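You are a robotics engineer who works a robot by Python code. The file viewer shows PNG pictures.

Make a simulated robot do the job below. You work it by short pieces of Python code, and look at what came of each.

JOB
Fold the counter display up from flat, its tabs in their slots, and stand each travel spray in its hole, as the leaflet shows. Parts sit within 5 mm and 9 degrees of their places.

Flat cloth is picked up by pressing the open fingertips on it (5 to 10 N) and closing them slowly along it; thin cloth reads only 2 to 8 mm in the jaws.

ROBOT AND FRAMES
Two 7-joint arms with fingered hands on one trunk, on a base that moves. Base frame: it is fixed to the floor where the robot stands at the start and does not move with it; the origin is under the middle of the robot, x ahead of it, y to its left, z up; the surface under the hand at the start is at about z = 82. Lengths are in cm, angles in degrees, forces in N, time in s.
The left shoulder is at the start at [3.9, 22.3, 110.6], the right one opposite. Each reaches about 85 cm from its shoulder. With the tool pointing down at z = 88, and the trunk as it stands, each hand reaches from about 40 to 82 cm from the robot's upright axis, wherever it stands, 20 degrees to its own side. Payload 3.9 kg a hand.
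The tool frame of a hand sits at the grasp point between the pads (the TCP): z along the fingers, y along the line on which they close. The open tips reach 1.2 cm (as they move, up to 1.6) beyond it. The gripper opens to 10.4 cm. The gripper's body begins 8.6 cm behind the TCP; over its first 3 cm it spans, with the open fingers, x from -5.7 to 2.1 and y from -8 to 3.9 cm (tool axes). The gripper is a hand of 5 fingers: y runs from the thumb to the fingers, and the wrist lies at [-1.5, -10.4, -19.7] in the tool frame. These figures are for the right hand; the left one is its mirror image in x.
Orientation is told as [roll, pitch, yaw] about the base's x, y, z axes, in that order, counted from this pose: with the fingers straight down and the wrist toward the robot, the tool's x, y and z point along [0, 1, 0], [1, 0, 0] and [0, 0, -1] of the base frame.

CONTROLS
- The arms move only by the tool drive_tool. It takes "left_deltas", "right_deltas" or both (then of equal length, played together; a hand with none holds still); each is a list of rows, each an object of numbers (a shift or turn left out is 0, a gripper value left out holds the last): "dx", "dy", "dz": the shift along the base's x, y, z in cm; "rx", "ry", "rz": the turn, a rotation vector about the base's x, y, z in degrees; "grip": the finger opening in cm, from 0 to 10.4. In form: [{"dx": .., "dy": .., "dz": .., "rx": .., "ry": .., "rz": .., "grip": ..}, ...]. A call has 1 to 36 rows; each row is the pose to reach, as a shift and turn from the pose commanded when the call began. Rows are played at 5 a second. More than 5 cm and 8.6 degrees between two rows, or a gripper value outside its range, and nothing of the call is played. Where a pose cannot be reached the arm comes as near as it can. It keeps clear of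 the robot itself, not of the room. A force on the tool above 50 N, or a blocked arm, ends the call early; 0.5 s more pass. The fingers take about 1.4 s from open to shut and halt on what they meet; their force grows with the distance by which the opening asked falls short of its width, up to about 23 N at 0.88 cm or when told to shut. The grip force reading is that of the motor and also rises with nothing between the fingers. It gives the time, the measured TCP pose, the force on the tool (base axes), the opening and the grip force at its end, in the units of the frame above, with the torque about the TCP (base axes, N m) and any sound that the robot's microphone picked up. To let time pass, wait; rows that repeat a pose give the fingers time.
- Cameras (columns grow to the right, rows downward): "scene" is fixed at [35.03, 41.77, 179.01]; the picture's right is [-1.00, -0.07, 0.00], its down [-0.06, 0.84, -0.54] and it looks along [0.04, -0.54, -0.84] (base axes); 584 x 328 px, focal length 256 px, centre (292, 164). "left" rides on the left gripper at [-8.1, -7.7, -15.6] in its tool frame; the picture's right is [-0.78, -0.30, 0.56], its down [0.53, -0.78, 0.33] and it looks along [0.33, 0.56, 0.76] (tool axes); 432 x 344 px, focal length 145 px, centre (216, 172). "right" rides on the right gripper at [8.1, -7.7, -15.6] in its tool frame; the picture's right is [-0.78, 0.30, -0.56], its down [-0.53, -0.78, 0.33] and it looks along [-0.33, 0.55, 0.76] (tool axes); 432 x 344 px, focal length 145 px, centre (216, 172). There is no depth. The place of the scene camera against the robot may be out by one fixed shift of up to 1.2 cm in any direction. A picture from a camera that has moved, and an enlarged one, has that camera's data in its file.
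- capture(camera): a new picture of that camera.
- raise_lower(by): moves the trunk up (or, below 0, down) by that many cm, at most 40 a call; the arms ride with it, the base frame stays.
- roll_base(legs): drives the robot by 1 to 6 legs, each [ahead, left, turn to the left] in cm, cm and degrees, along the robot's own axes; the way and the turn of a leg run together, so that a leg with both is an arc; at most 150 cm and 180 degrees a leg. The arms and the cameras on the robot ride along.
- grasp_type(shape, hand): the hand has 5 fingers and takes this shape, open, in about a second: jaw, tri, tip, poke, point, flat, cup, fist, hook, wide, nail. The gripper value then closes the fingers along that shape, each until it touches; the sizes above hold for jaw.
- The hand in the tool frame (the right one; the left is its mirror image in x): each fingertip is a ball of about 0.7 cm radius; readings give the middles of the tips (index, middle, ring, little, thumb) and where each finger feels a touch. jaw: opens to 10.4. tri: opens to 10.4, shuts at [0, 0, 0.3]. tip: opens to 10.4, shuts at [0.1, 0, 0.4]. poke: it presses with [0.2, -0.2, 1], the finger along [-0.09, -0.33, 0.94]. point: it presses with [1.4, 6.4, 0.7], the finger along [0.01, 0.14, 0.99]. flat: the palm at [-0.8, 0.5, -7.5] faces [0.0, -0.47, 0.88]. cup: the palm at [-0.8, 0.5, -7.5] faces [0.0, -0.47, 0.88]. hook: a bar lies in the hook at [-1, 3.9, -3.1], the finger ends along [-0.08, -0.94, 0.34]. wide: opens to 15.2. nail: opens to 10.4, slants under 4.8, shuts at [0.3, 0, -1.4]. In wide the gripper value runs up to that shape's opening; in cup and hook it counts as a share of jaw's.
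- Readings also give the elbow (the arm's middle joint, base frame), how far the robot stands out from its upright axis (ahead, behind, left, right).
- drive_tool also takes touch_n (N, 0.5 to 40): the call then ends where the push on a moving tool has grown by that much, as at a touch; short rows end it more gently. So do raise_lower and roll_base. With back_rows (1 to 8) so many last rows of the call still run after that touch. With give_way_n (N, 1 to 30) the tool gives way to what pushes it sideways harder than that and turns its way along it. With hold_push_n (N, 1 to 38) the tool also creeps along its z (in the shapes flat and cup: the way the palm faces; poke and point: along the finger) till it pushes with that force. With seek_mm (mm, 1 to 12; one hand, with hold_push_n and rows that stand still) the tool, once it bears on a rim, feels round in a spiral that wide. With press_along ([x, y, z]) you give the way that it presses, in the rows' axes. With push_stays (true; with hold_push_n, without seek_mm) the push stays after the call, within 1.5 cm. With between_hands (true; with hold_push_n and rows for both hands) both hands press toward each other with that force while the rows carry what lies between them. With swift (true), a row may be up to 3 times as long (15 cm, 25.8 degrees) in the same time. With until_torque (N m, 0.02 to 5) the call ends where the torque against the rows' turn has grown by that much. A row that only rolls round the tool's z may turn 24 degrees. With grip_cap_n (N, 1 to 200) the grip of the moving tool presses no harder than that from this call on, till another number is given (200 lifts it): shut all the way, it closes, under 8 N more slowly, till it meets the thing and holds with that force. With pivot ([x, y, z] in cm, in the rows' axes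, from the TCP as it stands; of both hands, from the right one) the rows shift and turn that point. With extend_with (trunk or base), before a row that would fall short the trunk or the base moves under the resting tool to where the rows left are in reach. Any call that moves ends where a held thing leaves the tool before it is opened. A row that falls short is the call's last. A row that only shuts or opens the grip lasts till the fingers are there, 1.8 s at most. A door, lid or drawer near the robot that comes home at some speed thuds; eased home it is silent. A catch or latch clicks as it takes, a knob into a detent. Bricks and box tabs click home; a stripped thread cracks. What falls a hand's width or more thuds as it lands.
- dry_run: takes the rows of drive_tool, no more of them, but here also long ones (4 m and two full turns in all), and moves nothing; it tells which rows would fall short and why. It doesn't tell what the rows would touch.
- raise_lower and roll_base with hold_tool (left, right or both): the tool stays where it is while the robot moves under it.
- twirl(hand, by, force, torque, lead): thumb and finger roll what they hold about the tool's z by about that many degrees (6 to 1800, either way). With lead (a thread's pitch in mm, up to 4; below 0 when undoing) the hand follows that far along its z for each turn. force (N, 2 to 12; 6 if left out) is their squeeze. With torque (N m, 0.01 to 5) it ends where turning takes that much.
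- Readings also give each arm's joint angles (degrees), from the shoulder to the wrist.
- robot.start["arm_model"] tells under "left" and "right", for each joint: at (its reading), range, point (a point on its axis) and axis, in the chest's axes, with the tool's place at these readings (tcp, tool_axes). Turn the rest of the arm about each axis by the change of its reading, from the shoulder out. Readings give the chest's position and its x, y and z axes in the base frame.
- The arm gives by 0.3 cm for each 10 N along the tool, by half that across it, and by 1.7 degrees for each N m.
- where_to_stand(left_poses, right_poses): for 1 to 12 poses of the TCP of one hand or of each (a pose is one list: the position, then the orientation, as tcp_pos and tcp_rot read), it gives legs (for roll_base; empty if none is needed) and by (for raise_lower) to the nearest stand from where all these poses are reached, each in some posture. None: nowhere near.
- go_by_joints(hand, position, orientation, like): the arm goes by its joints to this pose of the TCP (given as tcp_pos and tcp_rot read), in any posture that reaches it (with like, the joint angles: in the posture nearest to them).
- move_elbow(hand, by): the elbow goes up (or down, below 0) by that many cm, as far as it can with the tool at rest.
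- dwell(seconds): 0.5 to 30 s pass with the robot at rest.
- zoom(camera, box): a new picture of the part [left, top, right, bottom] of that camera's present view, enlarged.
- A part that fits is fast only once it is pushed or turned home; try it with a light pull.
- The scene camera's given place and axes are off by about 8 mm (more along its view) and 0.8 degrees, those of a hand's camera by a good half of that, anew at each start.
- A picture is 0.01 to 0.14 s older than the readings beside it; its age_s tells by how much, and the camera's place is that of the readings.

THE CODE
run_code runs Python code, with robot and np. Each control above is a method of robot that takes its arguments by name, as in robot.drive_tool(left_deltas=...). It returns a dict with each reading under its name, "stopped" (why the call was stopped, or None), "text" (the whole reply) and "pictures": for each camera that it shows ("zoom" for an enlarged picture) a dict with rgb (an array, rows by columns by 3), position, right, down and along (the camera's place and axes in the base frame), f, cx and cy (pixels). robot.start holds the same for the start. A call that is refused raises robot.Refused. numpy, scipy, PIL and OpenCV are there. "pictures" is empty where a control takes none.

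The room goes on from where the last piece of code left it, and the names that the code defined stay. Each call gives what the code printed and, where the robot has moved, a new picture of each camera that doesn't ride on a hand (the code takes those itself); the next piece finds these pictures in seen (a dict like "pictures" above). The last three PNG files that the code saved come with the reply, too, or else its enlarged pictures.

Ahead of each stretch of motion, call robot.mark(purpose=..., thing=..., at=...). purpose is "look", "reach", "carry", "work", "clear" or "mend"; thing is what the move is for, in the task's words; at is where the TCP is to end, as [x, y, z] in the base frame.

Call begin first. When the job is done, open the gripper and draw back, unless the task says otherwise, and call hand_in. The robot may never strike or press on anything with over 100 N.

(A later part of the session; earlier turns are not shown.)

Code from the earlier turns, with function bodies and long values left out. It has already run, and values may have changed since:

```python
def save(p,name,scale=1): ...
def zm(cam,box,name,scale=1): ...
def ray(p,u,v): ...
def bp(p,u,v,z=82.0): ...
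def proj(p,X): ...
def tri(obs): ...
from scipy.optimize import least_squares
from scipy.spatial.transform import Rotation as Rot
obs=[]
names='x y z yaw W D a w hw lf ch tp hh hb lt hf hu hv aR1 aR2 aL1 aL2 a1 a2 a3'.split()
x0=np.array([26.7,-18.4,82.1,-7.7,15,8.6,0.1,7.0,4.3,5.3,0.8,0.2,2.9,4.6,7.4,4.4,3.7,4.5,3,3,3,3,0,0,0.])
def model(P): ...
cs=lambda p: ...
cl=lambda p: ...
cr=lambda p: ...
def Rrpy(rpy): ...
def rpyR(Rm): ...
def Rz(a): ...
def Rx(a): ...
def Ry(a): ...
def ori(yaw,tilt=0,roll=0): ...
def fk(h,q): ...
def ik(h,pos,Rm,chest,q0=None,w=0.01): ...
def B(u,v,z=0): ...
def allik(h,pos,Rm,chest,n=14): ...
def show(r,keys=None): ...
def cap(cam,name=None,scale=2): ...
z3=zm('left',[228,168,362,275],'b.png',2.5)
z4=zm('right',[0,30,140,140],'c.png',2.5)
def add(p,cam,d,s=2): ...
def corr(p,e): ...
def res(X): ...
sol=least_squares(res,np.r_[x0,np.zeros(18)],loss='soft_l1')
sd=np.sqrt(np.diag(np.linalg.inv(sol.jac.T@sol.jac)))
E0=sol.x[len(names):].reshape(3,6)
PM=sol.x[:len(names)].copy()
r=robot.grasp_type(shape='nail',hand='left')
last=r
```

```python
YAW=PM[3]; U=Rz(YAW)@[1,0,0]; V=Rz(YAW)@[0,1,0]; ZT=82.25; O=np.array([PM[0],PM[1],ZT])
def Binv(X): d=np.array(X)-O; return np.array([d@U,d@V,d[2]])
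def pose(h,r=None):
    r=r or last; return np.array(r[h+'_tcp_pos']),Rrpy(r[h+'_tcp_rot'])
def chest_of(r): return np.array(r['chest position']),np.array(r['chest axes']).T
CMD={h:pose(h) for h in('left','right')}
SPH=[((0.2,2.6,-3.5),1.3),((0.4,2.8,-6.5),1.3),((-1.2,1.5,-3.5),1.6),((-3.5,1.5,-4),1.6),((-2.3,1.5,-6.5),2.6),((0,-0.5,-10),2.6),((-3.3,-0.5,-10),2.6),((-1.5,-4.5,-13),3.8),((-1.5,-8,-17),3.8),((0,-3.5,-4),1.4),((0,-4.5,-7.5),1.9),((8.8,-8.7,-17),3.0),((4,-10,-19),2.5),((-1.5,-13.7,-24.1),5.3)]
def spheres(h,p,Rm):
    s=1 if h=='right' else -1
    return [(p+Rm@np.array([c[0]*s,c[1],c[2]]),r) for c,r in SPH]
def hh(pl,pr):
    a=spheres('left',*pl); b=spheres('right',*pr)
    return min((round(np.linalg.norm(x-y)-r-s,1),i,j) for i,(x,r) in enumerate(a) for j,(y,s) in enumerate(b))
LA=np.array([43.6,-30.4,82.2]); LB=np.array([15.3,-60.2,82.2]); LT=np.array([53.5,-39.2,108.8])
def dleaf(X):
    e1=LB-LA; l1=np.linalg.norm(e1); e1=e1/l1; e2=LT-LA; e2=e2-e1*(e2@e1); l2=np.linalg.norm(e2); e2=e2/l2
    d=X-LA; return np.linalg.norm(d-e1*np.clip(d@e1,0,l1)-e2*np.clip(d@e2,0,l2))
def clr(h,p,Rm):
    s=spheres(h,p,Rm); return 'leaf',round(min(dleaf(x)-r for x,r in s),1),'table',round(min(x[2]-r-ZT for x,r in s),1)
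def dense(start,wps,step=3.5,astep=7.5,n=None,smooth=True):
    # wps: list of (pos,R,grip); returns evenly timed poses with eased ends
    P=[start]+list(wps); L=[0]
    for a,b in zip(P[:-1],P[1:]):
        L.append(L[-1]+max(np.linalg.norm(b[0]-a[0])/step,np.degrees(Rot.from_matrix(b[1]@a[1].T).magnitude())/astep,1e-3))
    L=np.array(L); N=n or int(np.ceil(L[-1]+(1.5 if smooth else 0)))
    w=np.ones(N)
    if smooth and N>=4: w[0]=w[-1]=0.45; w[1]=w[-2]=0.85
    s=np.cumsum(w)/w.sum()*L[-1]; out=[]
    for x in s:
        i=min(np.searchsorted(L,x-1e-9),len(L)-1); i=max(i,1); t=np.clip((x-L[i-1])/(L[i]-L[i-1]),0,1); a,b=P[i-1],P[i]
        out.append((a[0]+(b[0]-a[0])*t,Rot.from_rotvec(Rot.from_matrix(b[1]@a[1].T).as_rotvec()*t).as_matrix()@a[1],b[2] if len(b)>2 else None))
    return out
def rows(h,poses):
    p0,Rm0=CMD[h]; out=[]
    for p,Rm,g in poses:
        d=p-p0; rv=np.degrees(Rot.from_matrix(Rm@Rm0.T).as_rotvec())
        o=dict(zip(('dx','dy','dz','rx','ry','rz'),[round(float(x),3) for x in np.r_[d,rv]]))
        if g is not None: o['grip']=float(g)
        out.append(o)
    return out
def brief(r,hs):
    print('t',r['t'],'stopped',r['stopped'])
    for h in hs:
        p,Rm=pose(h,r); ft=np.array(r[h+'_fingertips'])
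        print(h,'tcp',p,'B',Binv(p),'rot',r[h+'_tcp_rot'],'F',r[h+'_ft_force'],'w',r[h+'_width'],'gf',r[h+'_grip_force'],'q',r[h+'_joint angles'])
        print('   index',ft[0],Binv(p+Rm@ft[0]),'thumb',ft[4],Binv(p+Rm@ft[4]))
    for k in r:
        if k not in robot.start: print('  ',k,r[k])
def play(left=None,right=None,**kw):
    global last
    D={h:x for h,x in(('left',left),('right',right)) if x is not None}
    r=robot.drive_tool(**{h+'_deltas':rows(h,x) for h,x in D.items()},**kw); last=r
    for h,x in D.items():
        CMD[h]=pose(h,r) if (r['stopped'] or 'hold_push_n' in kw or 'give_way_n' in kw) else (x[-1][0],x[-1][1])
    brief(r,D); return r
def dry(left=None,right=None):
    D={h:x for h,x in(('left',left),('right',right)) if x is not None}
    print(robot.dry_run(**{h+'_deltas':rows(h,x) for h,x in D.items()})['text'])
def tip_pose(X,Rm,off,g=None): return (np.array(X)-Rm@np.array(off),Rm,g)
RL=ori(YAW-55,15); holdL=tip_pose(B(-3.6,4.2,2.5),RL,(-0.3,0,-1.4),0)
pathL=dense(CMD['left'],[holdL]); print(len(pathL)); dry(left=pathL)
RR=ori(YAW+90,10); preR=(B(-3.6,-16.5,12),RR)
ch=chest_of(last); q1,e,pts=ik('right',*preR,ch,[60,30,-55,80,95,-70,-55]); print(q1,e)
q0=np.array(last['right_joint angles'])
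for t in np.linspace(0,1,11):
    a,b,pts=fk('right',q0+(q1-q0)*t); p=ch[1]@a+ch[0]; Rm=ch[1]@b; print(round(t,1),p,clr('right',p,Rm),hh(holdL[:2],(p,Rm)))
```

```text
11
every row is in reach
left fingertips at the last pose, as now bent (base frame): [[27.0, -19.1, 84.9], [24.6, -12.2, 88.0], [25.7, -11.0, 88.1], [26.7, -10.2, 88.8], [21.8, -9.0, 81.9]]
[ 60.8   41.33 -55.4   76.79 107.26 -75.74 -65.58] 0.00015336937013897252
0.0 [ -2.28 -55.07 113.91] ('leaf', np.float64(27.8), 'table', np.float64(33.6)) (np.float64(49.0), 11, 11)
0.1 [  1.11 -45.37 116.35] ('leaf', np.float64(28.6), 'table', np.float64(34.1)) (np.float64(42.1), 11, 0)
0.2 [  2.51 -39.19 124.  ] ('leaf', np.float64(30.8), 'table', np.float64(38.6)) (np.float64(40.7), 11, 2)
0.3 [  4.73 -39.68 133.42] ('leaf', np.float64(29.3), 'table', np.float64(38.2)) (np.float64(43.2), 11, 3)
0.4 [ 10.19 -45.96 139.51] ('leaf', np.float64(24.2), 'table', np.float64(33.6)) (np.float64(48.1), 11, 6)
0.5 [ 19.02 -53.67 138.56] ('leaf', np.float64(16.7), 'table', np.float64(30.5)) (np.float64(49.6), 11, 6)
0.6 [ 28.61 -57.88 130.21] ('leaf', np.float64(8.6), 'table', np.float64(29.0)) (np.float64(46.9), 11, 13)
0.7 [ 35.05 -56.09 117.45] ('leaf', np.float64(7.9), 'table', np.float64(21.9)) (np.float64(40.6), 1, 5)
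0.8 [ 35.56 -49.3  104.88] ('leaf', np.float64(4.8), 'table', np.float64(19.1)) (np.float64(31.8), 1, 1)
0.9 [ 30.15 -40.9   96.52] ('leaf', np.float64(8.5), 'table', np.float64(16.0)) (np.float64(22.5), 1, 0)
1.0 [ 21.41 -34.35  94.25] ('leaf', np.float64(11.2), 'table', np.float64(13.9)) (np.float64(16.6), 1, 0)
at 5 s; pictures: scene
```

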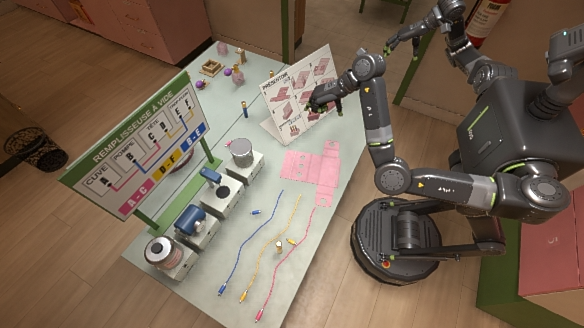

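```python
robot.mark(purpose='reach',thing='counter display',at=list(map(float,holdL[0])))
r=play(left=pathL)
r=robot.grasp_type(shape='nail',hand='right'); last=r
Rm=ori(YAW+55,10); pm=np.array([8,-38,102.])
q1,e,pts=ik('right',pm,Rm,chest_of(last),[50,30,-55,95,60,-70,-10]); print(q1,e)
robot.mark(purpose='reach',thing='counter display, right side wall',at=list(map(float,pm)))
try:
    r=robot.go_by_joints(hand='right',position=list(map(float,pm)),orientation=list(map(float,rpyR(Rm))),like=list(map(float,q1))); last=r; brief(r,['left','right']); CMD['right']=(pm,Rm)
except robot.Refused as ex: print('refused',ex)
l2=cap('left','a.png'); r2=cap('right','b.png'); z5=zm('scene',[280,130,370,210],'c.png',2)
```

```text
t 8.8 stopped None
left tcp [ 24.24 -13.95  83.84] B [-3.47  4.09  1.59] rot [0.0, -15.1, -62.7] F [-0.6, -0.2, 0.1] w 0.0 gf 0.1 q [42.1, 31.4, -56.5, 91.4, 60.5, -41.6, -13.4]
   index [-0.47  0.4  -1.42] [-3.85  3.81  3.07] thumb [-0.2  -0.94 -1.47] [-4.38  5.04  2.76]
   left joints allow a turn about the tool's z of [160.0, -120.0]
[ 37.83  76.52 -33.95 126.49  93.55 -53.23 -13.63] 0.00027758895033074845
t 15.3 stopped None
left tcp [ 24.29 -13.94  83.85] B [-3.43  4.11  1.6 ] rot [0.0, -15.1, -62.7] F [1.0, 0.2, -0.2] w 0.0 gf 23.0 q [41.8, 31.2, -56.7, 90.8, 60.6, -41.1, -13.9]
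   index [-0.35  0.28 -1.37] [-3.76  3.98  3.  ] thumb [-0.22 -0.71 -1.46] [-4.22  4.86  2.82]
right tcp [  7.96 -38.08 102.07] B [-16.45 -21.96  19.82] rot [0.0, -10.1, 47.3] F [0.8, 0.0, 0.3] w 9.76 gf 0.0 q [34.4, 75.3, -30.6, 127.0, 91.9, -54.0, -12.9]
   index [0.03 5.83 0.23] [-13.15 -17.22  20.62] thumb [-0.01 -6.03  0.2 ] [-19.84 -26.79  18.57]
at 16 s; pictures: scene, a.png, b.png, c.png
```

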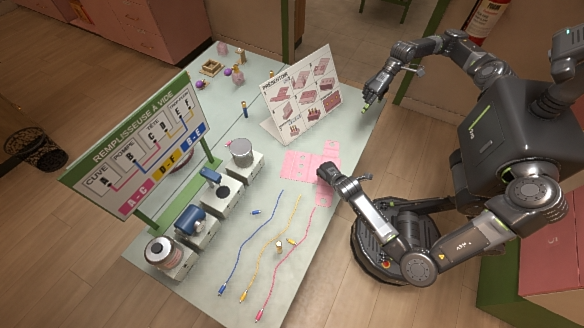

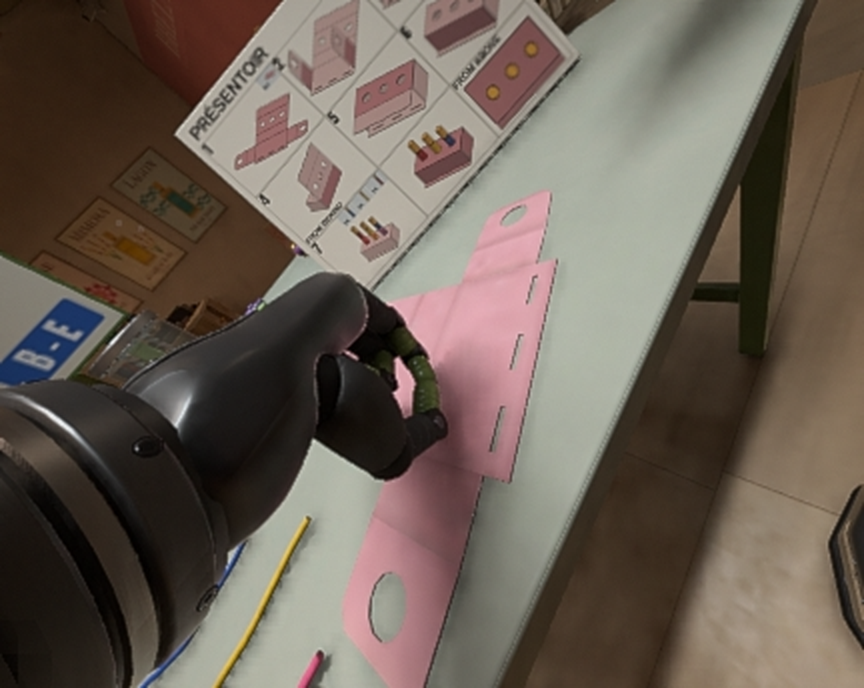

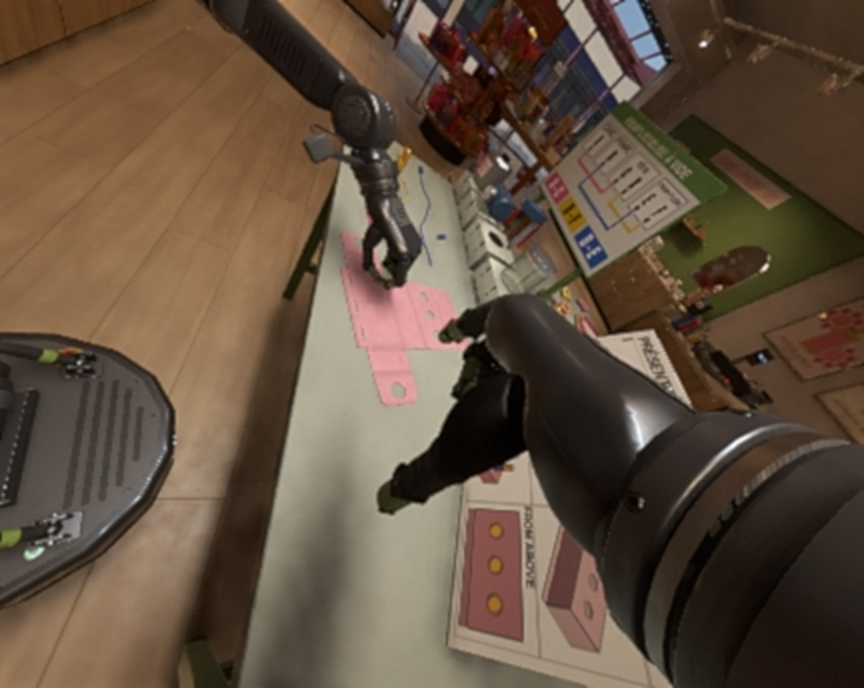

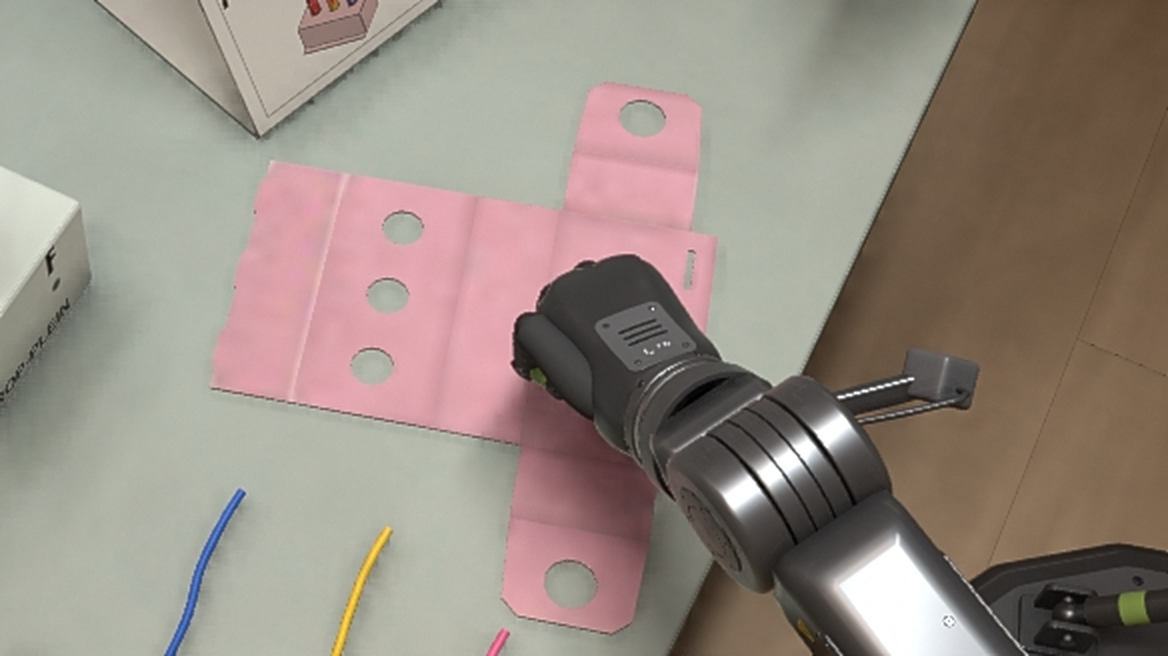

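```python
q1=zm('right',[170,105,222,155],'a.png',2)
q2=zm('left',[170,150,240,245],'b.png',2)
```

```text
at 18 s; pictures: a.png, b.png
```

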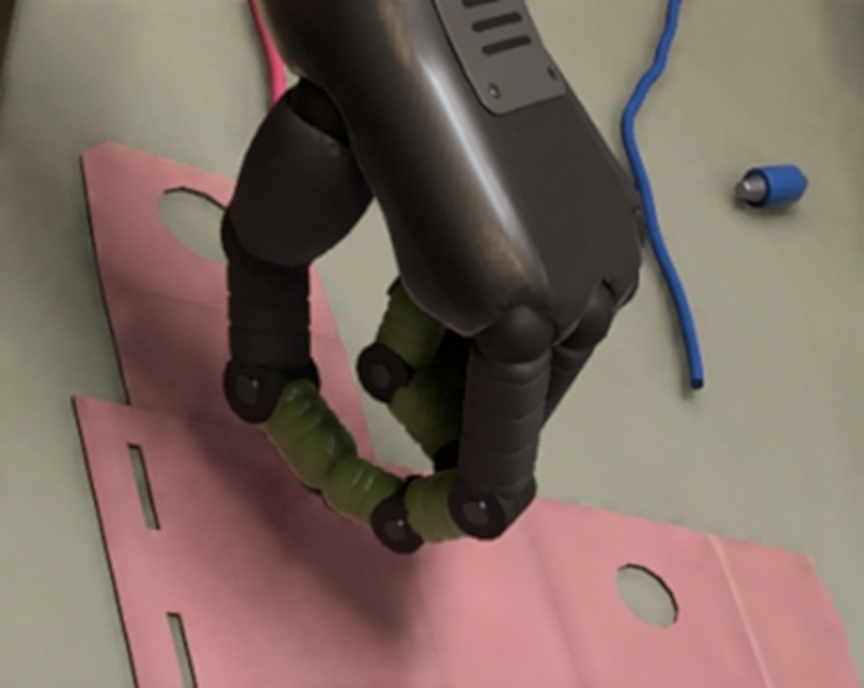

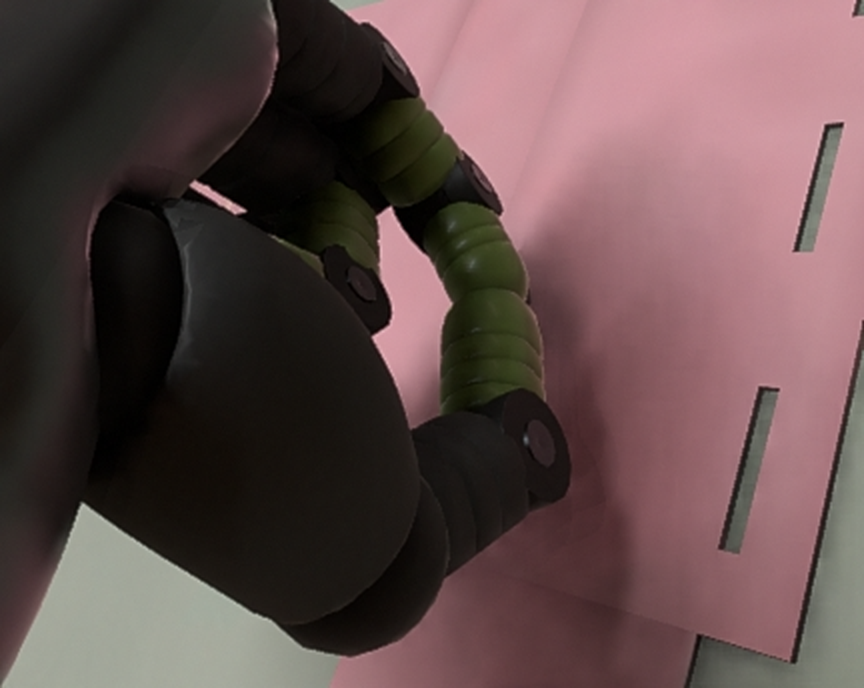

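```python
cs=lambda p: corr(p,E0[0]); cl=lambda p: corr(p,E0[1]); cr=lambda p: corr(p,E0[2])
p,Rm=pose('left')
for n,a,b in(('thIP',(250,385),(538,442)),('DIP',(397,525),(483,183)),('PIP',(480,511),(395,60)),('midDIP',(378,372),(362,285)),('contact',(335,468),(490,293))):
    X,e=tri([(cr(q1),a[0]/2,a[1]/2),(cl(q2),b[0]/2,b[1]/2)]); print(n,Rm.T@(X-p),np.round(e,2))
ft=np.array(last['left_fingertips']); print(ft)
for i in(0,4): print(proj(cr(q1),p+Rm@ft[i])*2,proj(cl(q2),p+Rm@ft[i])*2, proj(q1,p+Rm@ft[i])*2,proj(q2,p+Rm@ft[i])*2)
```

```text
thIP [-0.95 -2.52 -2.3 ] [0.34 0.34]
DIP [-1.12  2.3  -1.59] [0.36 0.36]
PIP [-1.21  4.15 -3.37] [0.34 0.34]
midDIP [-0.03  0.1  -4.12] [0.28 0.28]
contact [-0.75  0.22 -1.72] [0.25 0.25]
[[-0.35  0.28 -1.37]
 [ 0.78 -0.13 -5.89]
 [ 2.47 -0.41 -6.59]
 [ 3.72 -0.56 -7.06]
 [-0.22 -0.71 -1.46]]
[333.2  480.65] [467.93 303.83] [364.11 454.01] [474.48 316.29]
[305.31 452.7 ] [475.13 359.38] [336.06 425.54] [482.01 371.01]
at 18 s; pictures: none, as the robot has not moved
```

```python
RL=ori(YAW-55,7); hL=tip_pose(B(-3.6,3.6,1.5),RL,(-0.3,-0.3,-1.4),0.3)
RR=ori(YAW+90,8); hR=tip_pose(B(-3.65,-18.4,2.6),RR,(0.2,-2.4,-1.0),3.4)
mid=(hR[0]+np.array([-3,-1,8]),ori(YAW+80,8),3.4)
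pR=dense(CMD['right'],[mid,hR]); pL=dense(CMD['left'],[hL],n=len(pR))
print(len(pR),hh(hL[:2],hR[:2]),clr('right',*hR[:2]))
robot.mark(purpose='reach',thing='counter display, right side wall',at=list(map(float,hR[0])))
r=play(left=pL,right=pR)
robot.mark(purpose='work',thing='counter display, hold the base',at=list(map(float,hL[0]-[0,0,0.7])))
p,Rm=CMD['left']
r=play(left=[(p,Rm,None)]*3,hold_push_n=7,press_along=[0,0,-1],push_stays=True); print(r['text'])
l2=cap('left','a.png'); r2=cap('right','b.png'); z5=zm('scene',[305,128,355,168],'c.png',2)
```

```text
9 (np.float64(12.8), 1, 0) ('leaf', np.float64(7.6), 'table', np.float64(4.0))
t 20.8 stopped None
left tcp [ 24.29 -14.73  82.71] B [-3.32  3.33  0.46] rot [-0.2, -7.4, -62.8] F [0.4, -0.5, 0.2] w 0.31 gf 0.1 q [45.7, 27.4, -59.0, 87.7, 57.5, -49.2, -9.8]
   index [-0.42  0.92 -1.38] [-3.25  2.49  1.95] thumb [-0.28 -0.95 -1.51] [-4.2   4.11  1.84]
right tcp [ 21.96 -33.62  84.32] B [ -3.16 -15.71   2.07] rot [0.1, -8.0, 82.5] F [0.5, -0.4, -0.3] w 3.36 gf 0.1 q [49.2, 33.2, -47.4, 68.5, 95.3, -75.3, -73.4]
   index [ 0.16  2.39 -1.26] [ -3.32 -13.51   3.65] thumb [ 0.19 -2.49 -1.47] [ -3.34 -18.38   3.18]
   left joints allow a turn about the tool's z of [110.0, -140.0]
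   right joints allow a turn about the tool's z of [160.0, -100.0]
t 21.8 stopped None
left tcp [ 24.37 -14.63  81.65] B [-3.26  3.44 -0.6 ] rot [-0.2, -7.4, -62.8] F [-0.1, 0.2, 0.3] w 0.31 gf 0.0 q [45.0, 27.1, -59.2, 86.5, 57.5, -48.1, -10.7]
   index [-0.42  0.92 -1.38] [-3.18  2.6   0.89] thumb [-0.28 -0.95 -1.51] [-4.13  4.21  0.78]
   left_mean force [0.3, 0.13, -0.04]
   left_still pressing with 7
   right_mean force [-0.29, -0.03, -0.08]
   left joints allow a turn about the tool's z of [100.0, -130.0]
t: 21.8
left_tcp_pos: [24.37, -14.63, 81.65]
left_tcp_rot: [-0.2, -7.4, -62.8]
left_ft_force: [-0.1, 0.2, 0.3]
left_mean force: [0.3, 0.13, -0.04]
left_still pressing with: 7
left_moment: [0.01, -0.02, 0.02]
left_width: 0.31
left_grip_force: 0.0
left_shape: nail
left_fingertips: [[-0.42, 0.92, -1.38], [0.84, -0.42, -4.71], [2.57, -0.7, -5.53], [3.58, -0.81, -6.24], [-0.28, -0.95, -1.51]]
left_joint angles: [45.0, 27.1, -59.2, 86.5, 57.5, -48.1, -10.7]
left_elbow: [1.04, 21.57, 100.03]
right_tcp_pos: [21.95, -33.58, 84.29]
right_tcp_rot: [0.1, -8.0, 82.5]
right_ft_force: [-0.3, -0.4, 0.1]
right_mean force: [-0.29, -0.03, -0.08]
right_moment: [-0.03, -0.01, 0.0]
right_width: 3.36
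right_grip_force: 0.0
right_shape: nail
right_fingertips: [[0.16, 2.39, -1.26], [-0.94, -0.37, -4.73], [-2.5, -0.73, -5.47], [-3.64, -0.89, -6.21], [0.19, -2.49, -1.47]]
right_joint angles: [49.2, 33.2, -47.4, 68.6, 95.2, -75.2, -73.3]
right_elbow: [-8.11, -52.82, 103.12]
left joints allow a turn about the tool's z of: [100.0, -130.0]
trunk travel left (down, up): [-32.5, 6.6]
robot x, y, heading: [-26.46, -11.48, -7.1]
stands out: [57.0, 35.1, 43.6, 46.9]
chest position: [-28.72, -10.79, 121.15]
chest axes: [[0.9916, -0.1277, -0.0191], [0.1277, 0.9918, 0.0005], [0.0189, -0.0029, 0.9998]]
at 22 s; pictures: scene, a.png, b.png, c.png
```

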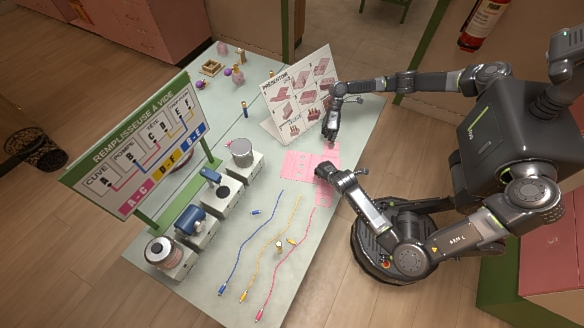

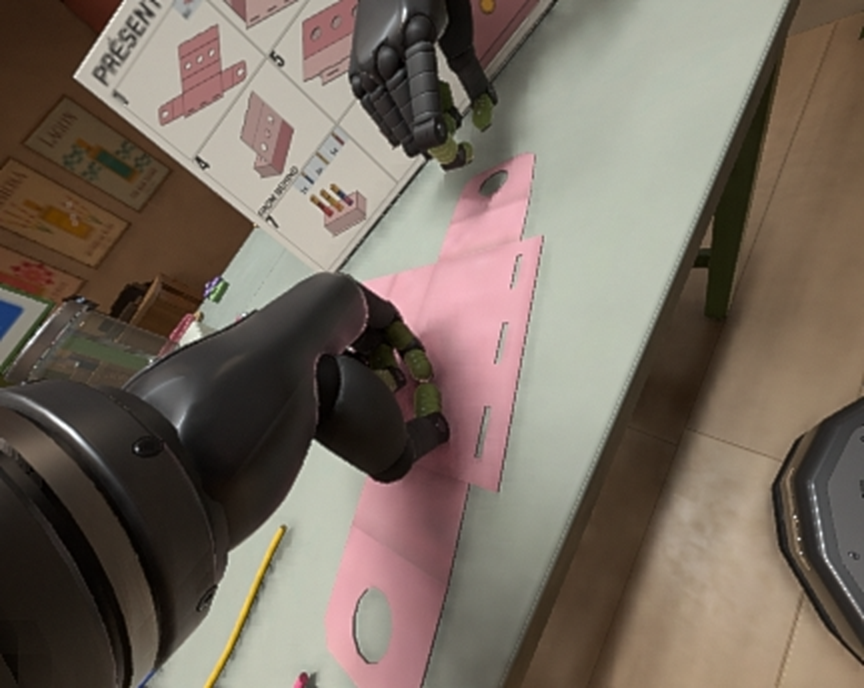

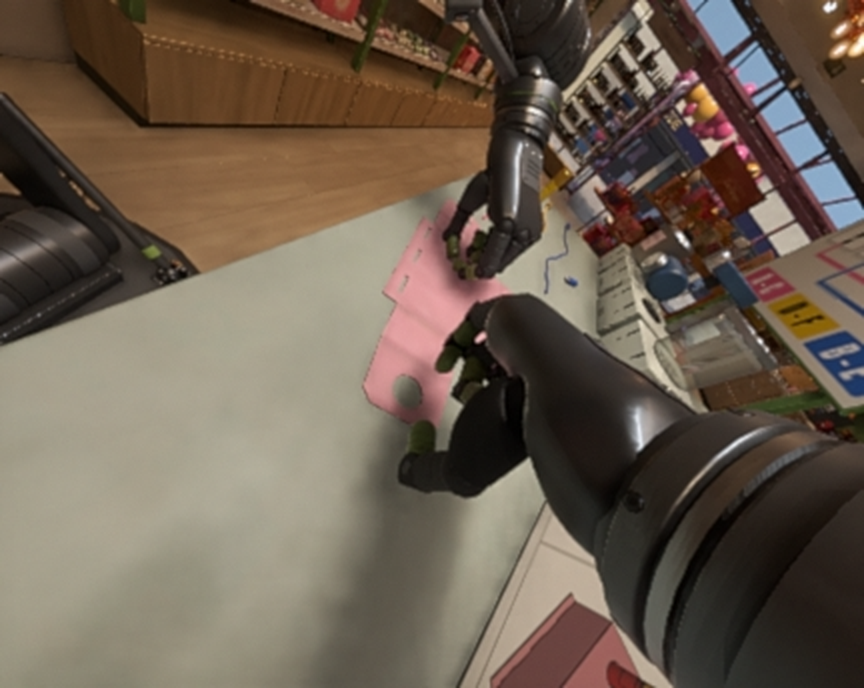

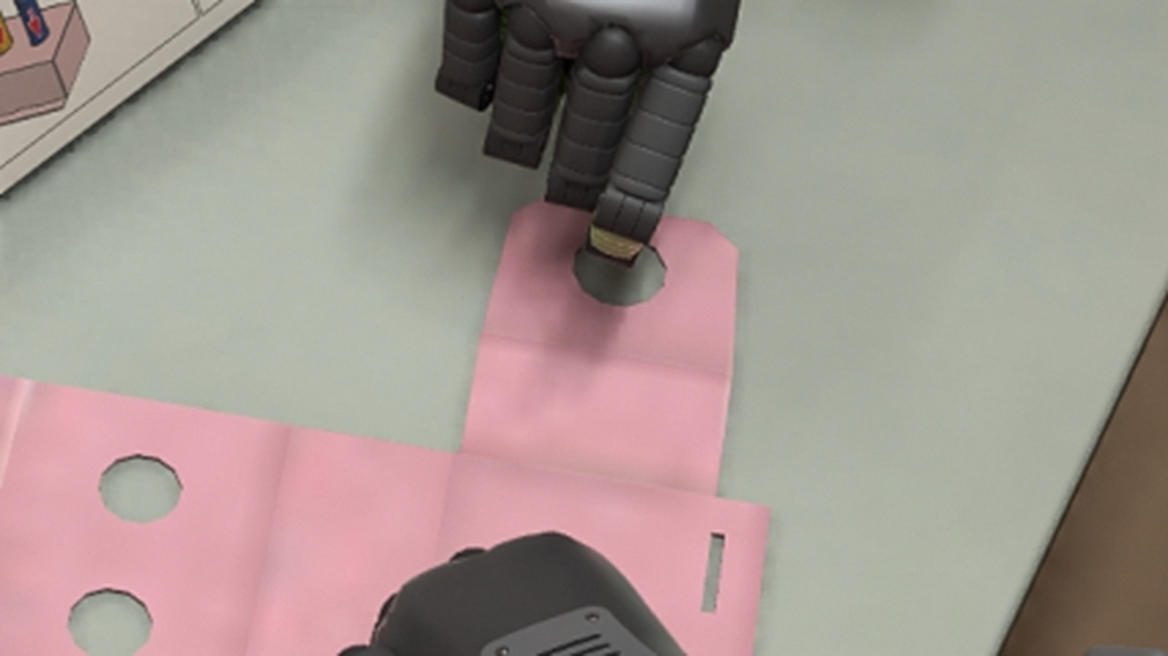

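```python
r=robot.dwell(seconds=0.5); last=r; brief(r,['left','right'])
q1=zm('right',[170,160,250,255],'a.png',2)
q2=zm('left',[200,30,280,125],'b.png',2)
q3=zm('left',[150,105,290,344],'c.png',2.5)
```

```text
t 22.3 stopped None
left tcp [ 24.42 -14.57  81.58] B [-3.22  3.5  -0.67] rot [-0.2, -7.5, -62.8] F [-0.7, 0.5, 1.3] w 0.33 gf 0.0 q [44.9, 27.1, -59.2, 86.5, 57.5, -47.9, -10.8]
   index [-0.42  0.92 -1.38] [-3.14  2.67  0.82] thumb [-0.28 -0.95 -1.51] [-4.09  4.28  0.7 ]
right tcp [ 21.94 -33.58  84.31] B [ -3.18 -15.67   2.06] rot [0.1, -8.0, 82.5] F [-0.2, -0.5, 0.4] w 3.36 gf 0.0 q [49.2, 33.2, -47.4, 68.6, 95.3, -75.2, -73.3]
   index [ 0.16  2.39 -1.26] [ -3.34 -13.48   3.64] thumb [ 0.19 -2.49 -1.47] [ -3.37 -18.34   3.17]
   left_mean force [-0.19, 0.37, 0.83]
   left_still pressing with 7
   left_touch [None, None, None, None, [-0.26, -1.0, -0.79]]
   right_mean force [0.44, 0.07, -0.14]
at 22 s; pictures: scene, a.png, b.png, c.png
```

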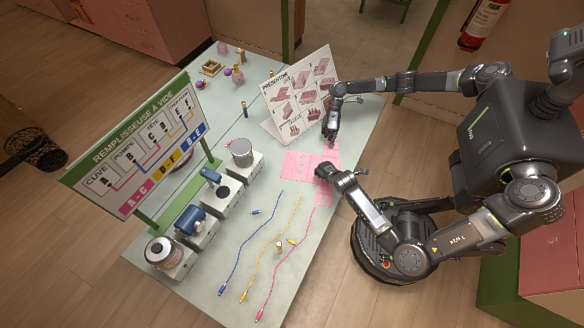

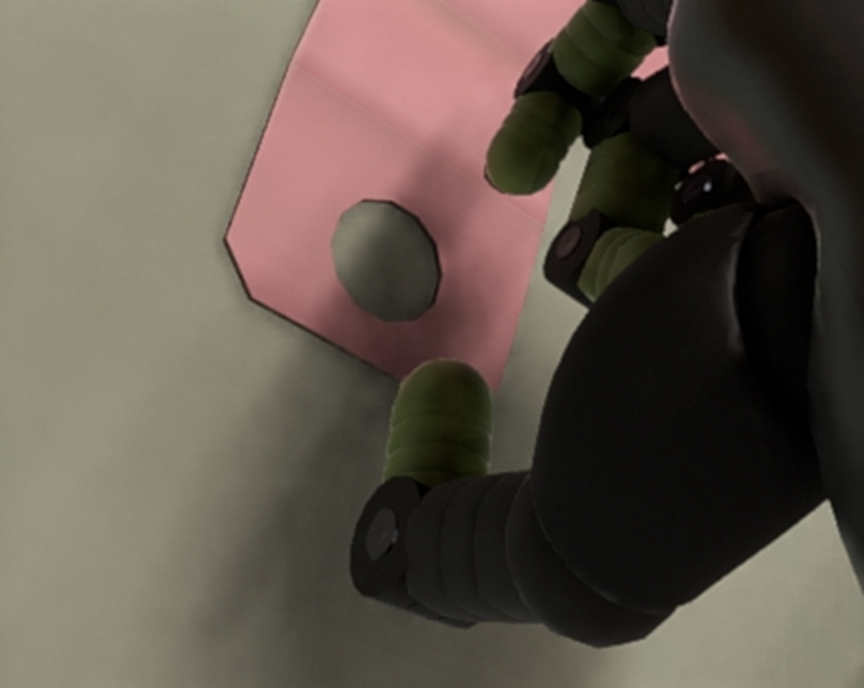

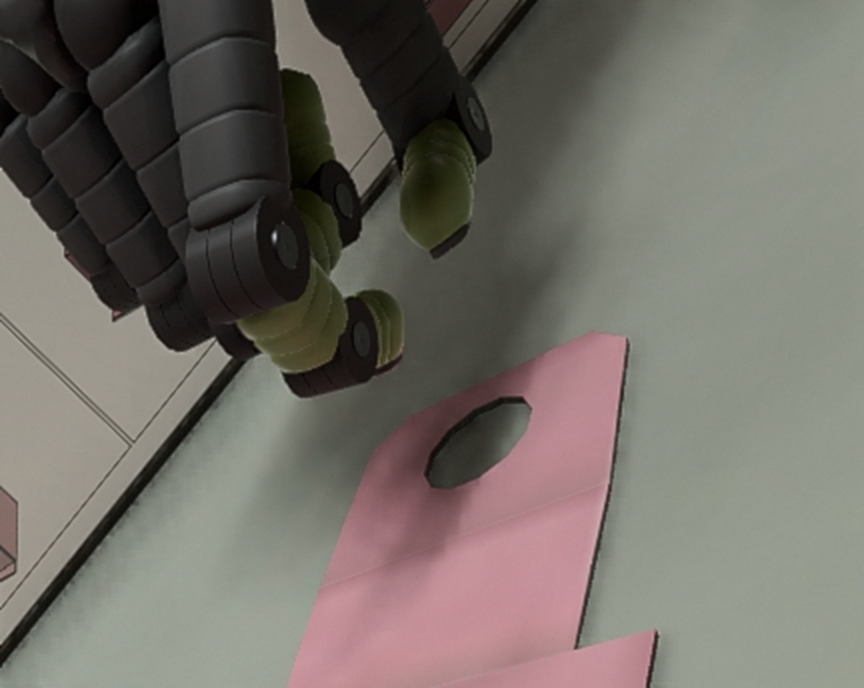

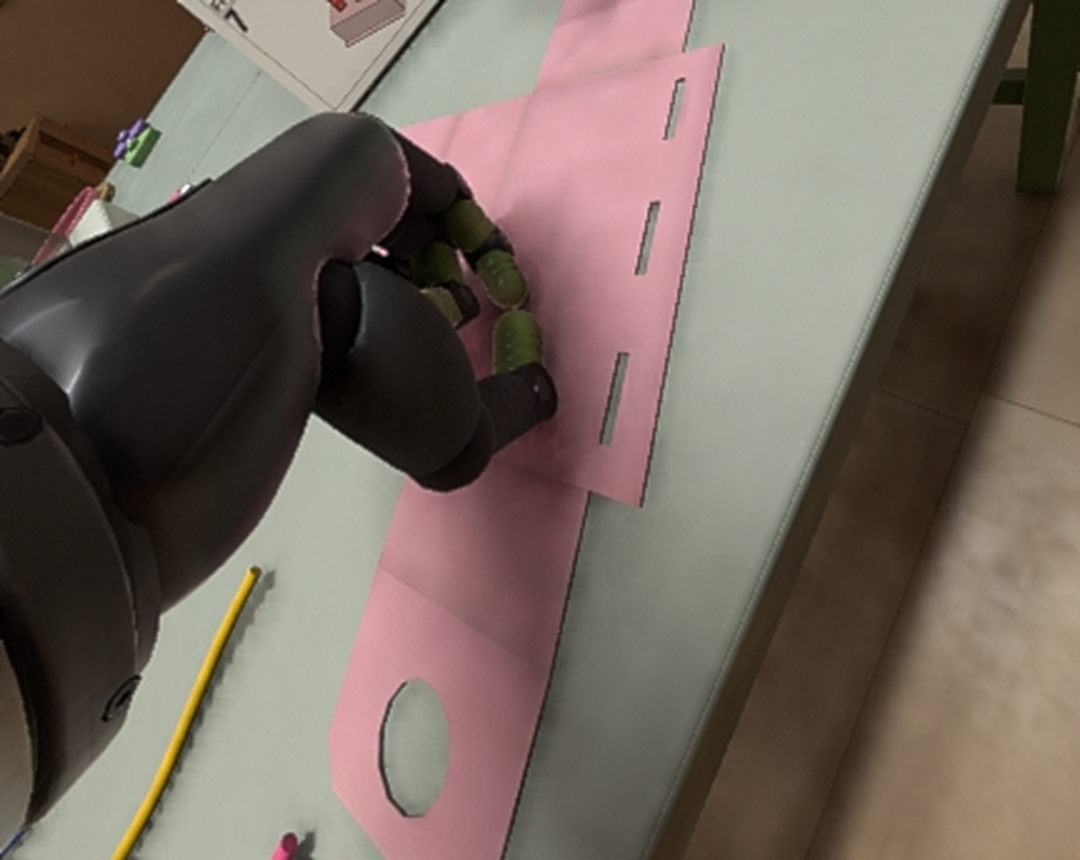

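```python
add(q1,2,dict(Rhf=(226,238),Ref=(251,297),Rh=(386,260),Rcf=(294,63)))
add(q2,1,dict(Rhf=(626,338),Ref=(592,332),Rcf=(608,483),Rrf=(577,649),FR=(654,630),Rh=(479,442),Rcb=(323,588)))
add(q3,1,dict(FR=(722,45),FL=(641,506),Lrf=(588,491),Lh=(414,747),Lcb=(379,565),Lhb=(330,738),Leb=(334,790),Rrb=(533,95)),2.5)
pR_,RR_=pose('right'); pL_,RL_=pose('left'); fR=np.array(last['right_fingertips']); fL=np.array(last['left_fingertips'])
fixed=[(q1,2,pR_+RR_@fR[4],445/2,403/2),(q1,2,pR_+RR_@fR[0],520/2,162/2),(q2,1,pR_+RR_@fR[4],436/2,212/2),(q3,1,pL_+RL_@fL[4],518/2.5,332/2.5),(q3,1,pL_+RL_@fL[0],507/2.5,288/2.5)]
def res(X):
    P=X[:len(names)]; E=X[len(names):].reshape(3,6); m=model(P); out=[]
    for p,c,k,u,v in obs: out+=list((proj(corr(p,E[c]),m[k])-[u,v])/1.0)
    for p,c,Xw,u,v in fixed: out+=list((proj(corr(p,E[c]),Xw)-[u,v])/1.5)
    sig=np.array([[.7]*3+[.5]*3,[.3]*3+[.3]*3,[.3]*3+[.3]*3])
    out+=list((E/sig).ravel()); out.append((P[2]-82.22)/0.08); out.append((P[6]-0.1)/0.01); out+=list(P[18:]/0.2)
    return np.array(out)
sol=least_squares(res,sol.x,loss='soft_l1')
sd=np.sqrt(np.diag(np.linalg.inv(sol.jac.T@sol.jac)))
print([(n,round(float(v),2),round(float(s),2)) for n,v,s in zip(names,sol.x,sd)][:18])
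E0=sol.x[len(names):].reshape(3,6); print(E0,np.sqrt(np.mean(res(sol.x)**2)))
PM=sol.x[:len(names)].copy()
for p,c,Xw,u,v in fixed: print(proj(corr(p,E0[c]),Xw)-[u,v])
YAW=PM[3]; U=Rz(YAW)@[1,0,0]; V=Rz(YAW)@[0,1,0]; ZT=PM[2]; O=np.array([PM[0],PM[1],ZT])
for n,a,b in(('thIP',(382,533),(474,113)),('DIP',(535,68),(361,338)),('midDIP',(569,242),(343,200))):
    X,e=tri([(cr(q1),a[0]/2,a[1]/2),(cl(q2),b[0]/2,b[1]/2)]); print(n,RR_.T@(X-pR_),np.round(e,2))
print(Binv(pR_+RR_@fR[4]),Binv(pL_+RL_@fL[4]))
# nail corners seen in the left camera, on the planes x=thumb x +-0.42
for (u,v),dx in(((434,259),-0.42),((468,231),0.42),((430,252),-0.42),((465,224),0.42)):
    pc_=cl(q2); d=RR_.T@ray(pc_,u/2,v/2); o=RR_.T@(pc_['position']-pR_); t=(fR[4][0]+dx-o[0])/d[0]; print(o+t*d,d)
```

```text
[('x', 27.13, 0.04), ('y', -18.11, 0.04), ('z', 82.25, 0.05), ('yaw', -7.54, 0.07), ('W', 14.97, 0.03), ('D', 8.62, 0.03), ('a', 0.1, 0.01), ('w', 7.05, 0.02), ('hw', 4.23, 0.02), ('lf', 5.24, 0.03), ('ch', 0.85, 0.02), ('tp', 0.32, 0.02), ('hh', 3.02, 0.03), ('hb', 4.65, 0.04), ('lt', 7.23, 0.04), ('hf', 4.49, 0.04), ('hu', 3.67, 0.04), ('hv', 4.49, 0.03)]
[[ 0.18  0.61  1.33  0.14 -0.13 -0.14]
 [-0.19  0.32  0.33 -0.12 -0.16 -0.12]
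 [ 0.46 -0.12 -0.33  0.64 -0.09  0.45]] 0.8691578034078099
[-0.2   3.09]
[0.48 0.03]
[-0.85 -4.48]
[1.35 3.65]
[1.59 1.28]
thIP [ 0.82 -4.67 -2.05] [0.01 0.01]
DIP [ 0.78  4.   -1.78] [0.01 0.01]
midDIP [-0.2   0.38 -3.07] [0.02 0.02]
[ -3.3  -18.68   3.17] [-4.02  3.94  0.7 ]
[-0.23 -2.32 -0.55] [-0.4  -0.88  0.25]
[ 0.61 -2.56 -0.63] [-0.38 -0.89  0.25]
[-0.23 -2.27 -0.73] [-0.4  -0.88  0.24]
[ 0.61 -2.55 -0.79] [-0.38 -0.89  0.24]
at 22 s; pictures: none, as the robot has not moved
```

```python
def sync(*hs):
    for h in hs: CMD[h]=pose(h)
sync('left','right')
p,Rm=CMD['left']
r=play(left=[(p,Rm,None)]*4,hold_push_n=7,press_along=[0,0,-1],push_stays=True)
p,Rm=CMD['right']
tgt=p+U*(-0.3)+V*0.55+np.array([0,0,-2.15])
robot.mark(purpose='reach',thing='counter display, right side wall',at=list(map(float,tgt-[0,0,0.3])))
r=play(right=dense(CMD['right'],[(tgt,Rm,None)],n=3))
r=play(right=[(tgt,Rm,None)]*4,hold_push_n=2.5,press_along=[0,0,-1])
q1=zm('right',[170,160,250,255],'a.png',2)
q2=zm('left',[215,50,280,115],'b.png',2)
```

```text
t 23.2 stopped None
left tcp [ 24.36 -14.6   81.54] B [-3.2   3.12 -0.71] rot [-0.1, -7.5, -62.6] F [-1.1, 1.6, 7.5] w 0.37 gf 0.0 q [44.9, 26.9, -59.2, 86.0, 57.6, -47.6, -11.2]
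   index [-0.42  0.92 -1.38] [-3.13  2.28  0.78] thumb [-0.26 -0.86 -1.57] [-4.02  3.84  0.73]
   left_mean force [-1.31, 1.73, 6.34]
   left_still pressing with 7
   left_touch [[-0.72, 0.42, -0.63], None, None, None, [-0.07, -1.0, -0.85]]
   right_mean force [-0.06, 0.11, -0.03]
   left joints allow a turn about the tool's z of [100.0, -130.0]
t 24.5 stopped None
right tcp [ 21.5  -33.08  81.93] B [ -3.61 -15.57  -0.32] rot [0.1, -8.0, 82.4] F [0.4, 0.6, 0.6] w 3.36 gf 0.0 q [47.5, 32.1, -47.6, 66.9, 94.6, -73.7, -75.3]
   index [ 0.16  2.39 -1.26] [ -3.77 -13.38   1.26] thumb [ 0.19 -2.49 -1.47] [ -3.8  -18.25   0.79]
   left_still pressing with 7
   left_touch [None, None, None, None, [-0.15, -1.11, -0.78]]
   right joints allow a turn about the tool's z of [170.0, -100.0]
t 25.8 stopped None
right tcp [ 21.5  -33.09  81.71] B [ -3.61 -15.58  -0.54] rot [0.0, -8.0, 82.5] F [0.3, -0.4, 1.4] w 3.37 gf 0.1 q [47.2, 31.9, -47.6, 66.5, 94.5, -73.4, -75.8]
   index [ 0.16  2.39 -1.26] [ -3.77 -13.39   1.04] thumb [ 0.19 -2.49 -1.47] [ -3.8  -18.26   0.57]
   left_mean force [-0.38, 0.42, 7.93]
   left_still pressing with 7
   left_touch [None, None, None, None, [-0.19, -1.04, -0.69]]
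   right_mean force [-0.09, -0.07, -0.02]
   right_touch [None, None, None, None, [-0.28, -2.74, -0.7]]
   right joints allow a turn about the tool's z of [170.0, -100.0]
at 26 s; pictures: scene, a.png, b.png
```

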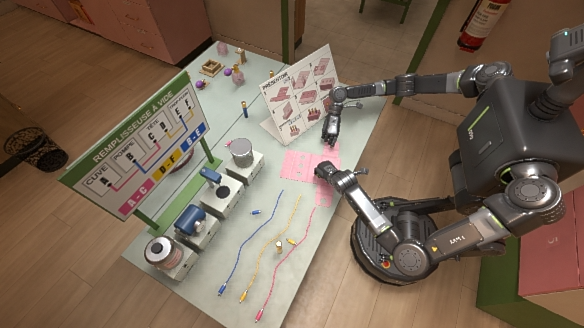

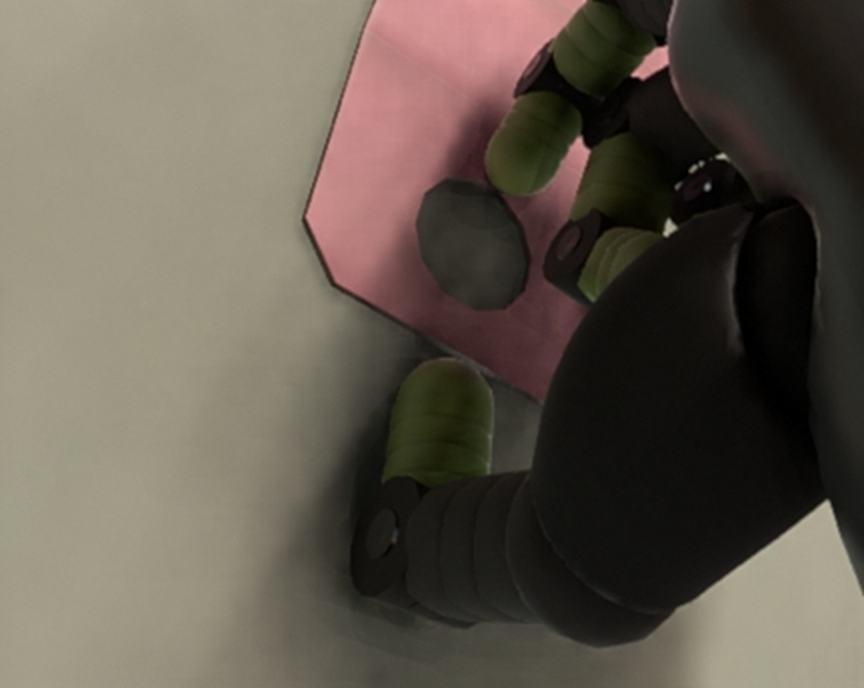

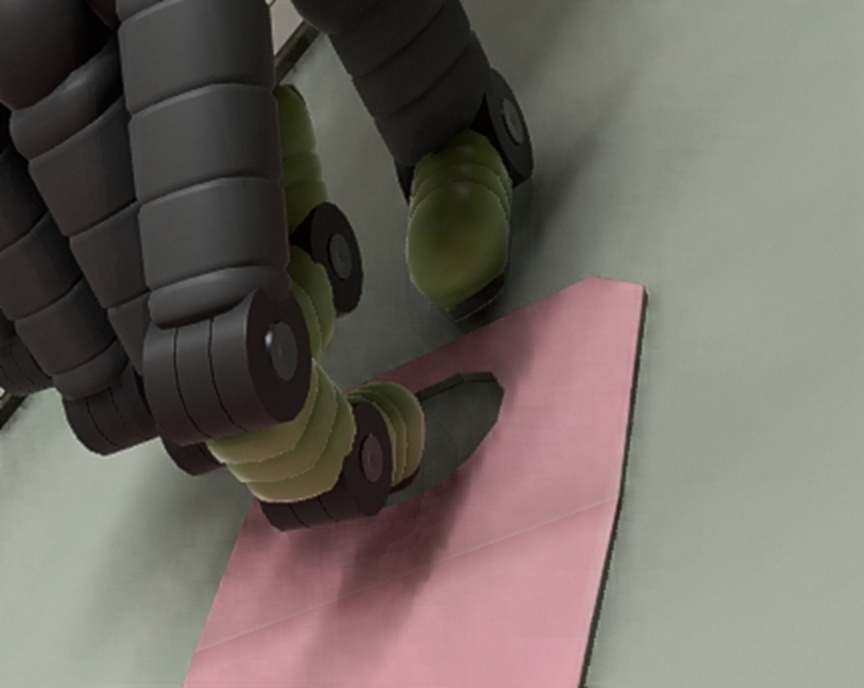

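```python
p,Rm=CMD['right']
robot.mark(purpose='work',thing='counter display, right side wall',at=list(map(float,p+V*1.3)))
ps_=[(p+V*d,Rm,None) for d in (0.25,0.5,0.75,0.95,1.1,1.25,1.25)]
try: r=play(right=ps_,hold_push_n=2.5,press_along=[0,0,-1],touch_n=5)
except robot.Refused as ex: print(ex); r=play(right=ps_,hold_push_n=2.5,press_along=[0,0,-1])
q1=zm('right',[170,160,250,255],'a.png',2)
q2=zm('left',[215,55,280,120],'b.png',2)
```

```text
t 27.5 stopped stopped in row 6 (right hand): the force on the tool changed by as much as was asked; the commanded pose now lies on the row's line, as far along as the tool got
right tcp [ 21.55 -32.34  81.67] B [ -3.66 -14.83  -0.58] rot [0.2, -7.4, 82.5] F [0.1, -1.1, 0.9] w 3.38 gf 0.1 q [47.3, 31.2, -48.0, 66.9, 93.6, -73.0, -74.6]
   index [ 0.16  2.39 -1.26] [ -3.82 -12.63   0.98] thumb [ 0.1  -2.63 -1.48] [ -3.75 -17.63   0.55]
   left_still pressing with 7
   left_touch [[-0.64, 0.47, -0.58], None, None, None, [-0.09, -1.03, -0.78]]
   right_touch [None, None, None, None, [-0.19, -2.27, -0.63]]
   right joints allow a turn about the tool's z of [180.0, -100.0]
   stopped in row 6 (right hand) the force on the tool changed by as much as was asked; the commanded pose now lies on the row's line, as far along as the tool got
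at 28 s; pictures: scene, a.png, b.png
```

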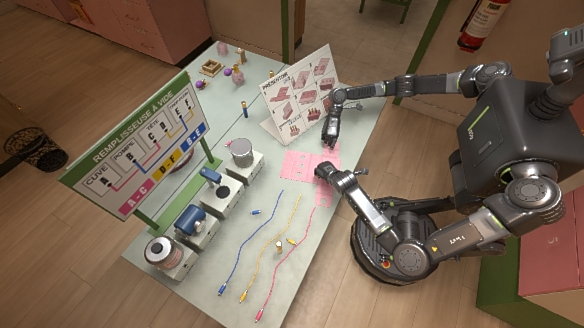

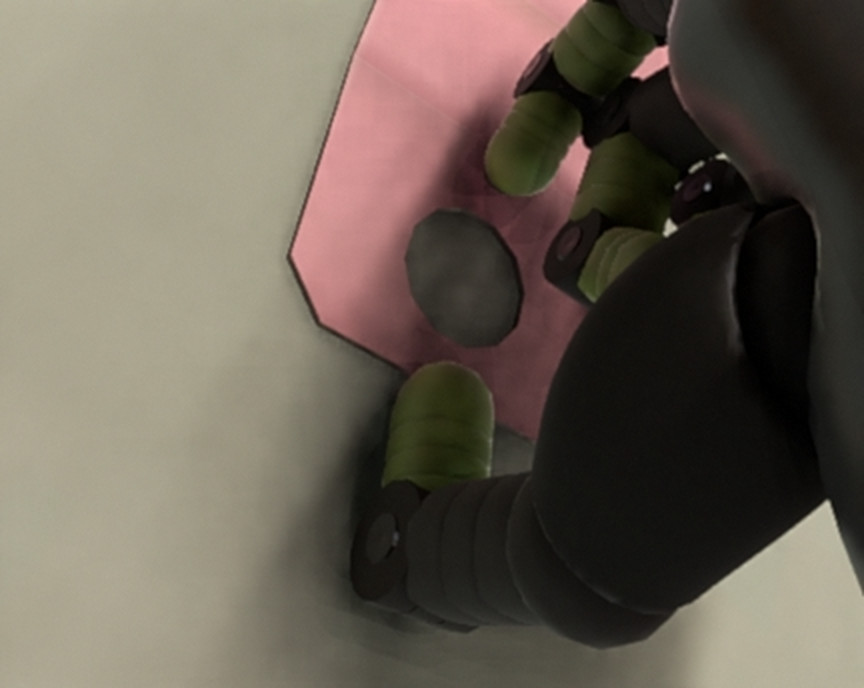

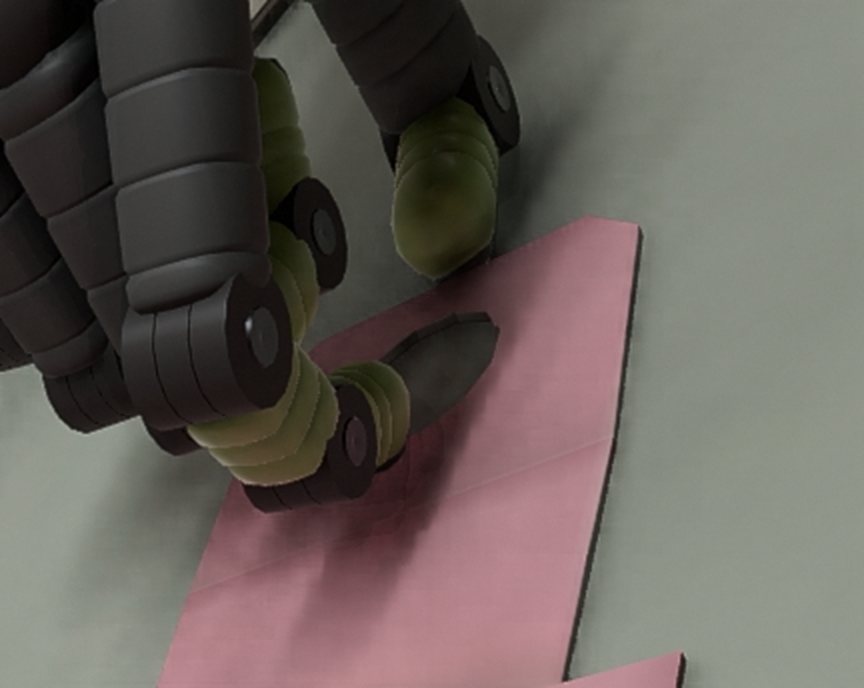

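```python
p,Rm=CMD['right']
robot.mark(purpose='work',thing='counter display, right side wall',at=list(map(float,p+V*0.2+[0,0,1.6])))
ps_=[(p+V*(0.05+z*z/19)+np.array([0,0,z]),Rm,None) for z in (0.0,0.15,0.4,0.75,1.15,1.6)]
r=play(right=ps_,hold_push_n=2,press_along=list(map(float,V)))
q1=zm('right',[160,140,260,255],'a.png',2)
q2=zm('left',[200,40,290,135],'b.png',2)
```

```text
t 29.1 stopped None
right tcp [ 21.73 -32.22  83.14] B [ -3.5  -14.69   0.89] rot [0.2, -7.7, 82.3] F [-0.4, -1.8, 0.2] w 3.41 gf 0.1 q [48.2, 31.9, -47.6, 68.8, 93.7, -74.0, -72.6]
   index [ 0.16  2.39 -1.26] [ -3.65 -12.49   2.46] thumb [ 0.12 -2.52 -1.5 ] [ -3.62 -17.39   2.04]
   left_still pressing with 7
   left_touch [None, None, None, None, [-0.06, -1.04, -0.8]]
   right_touch [None, None, None, None, [-0.18, -1.88, -0.74]]
   right joints allow a turn about the tool's z of [160.0, -100.0]
at 29 s; pictures: scene, a.png, b.png
```

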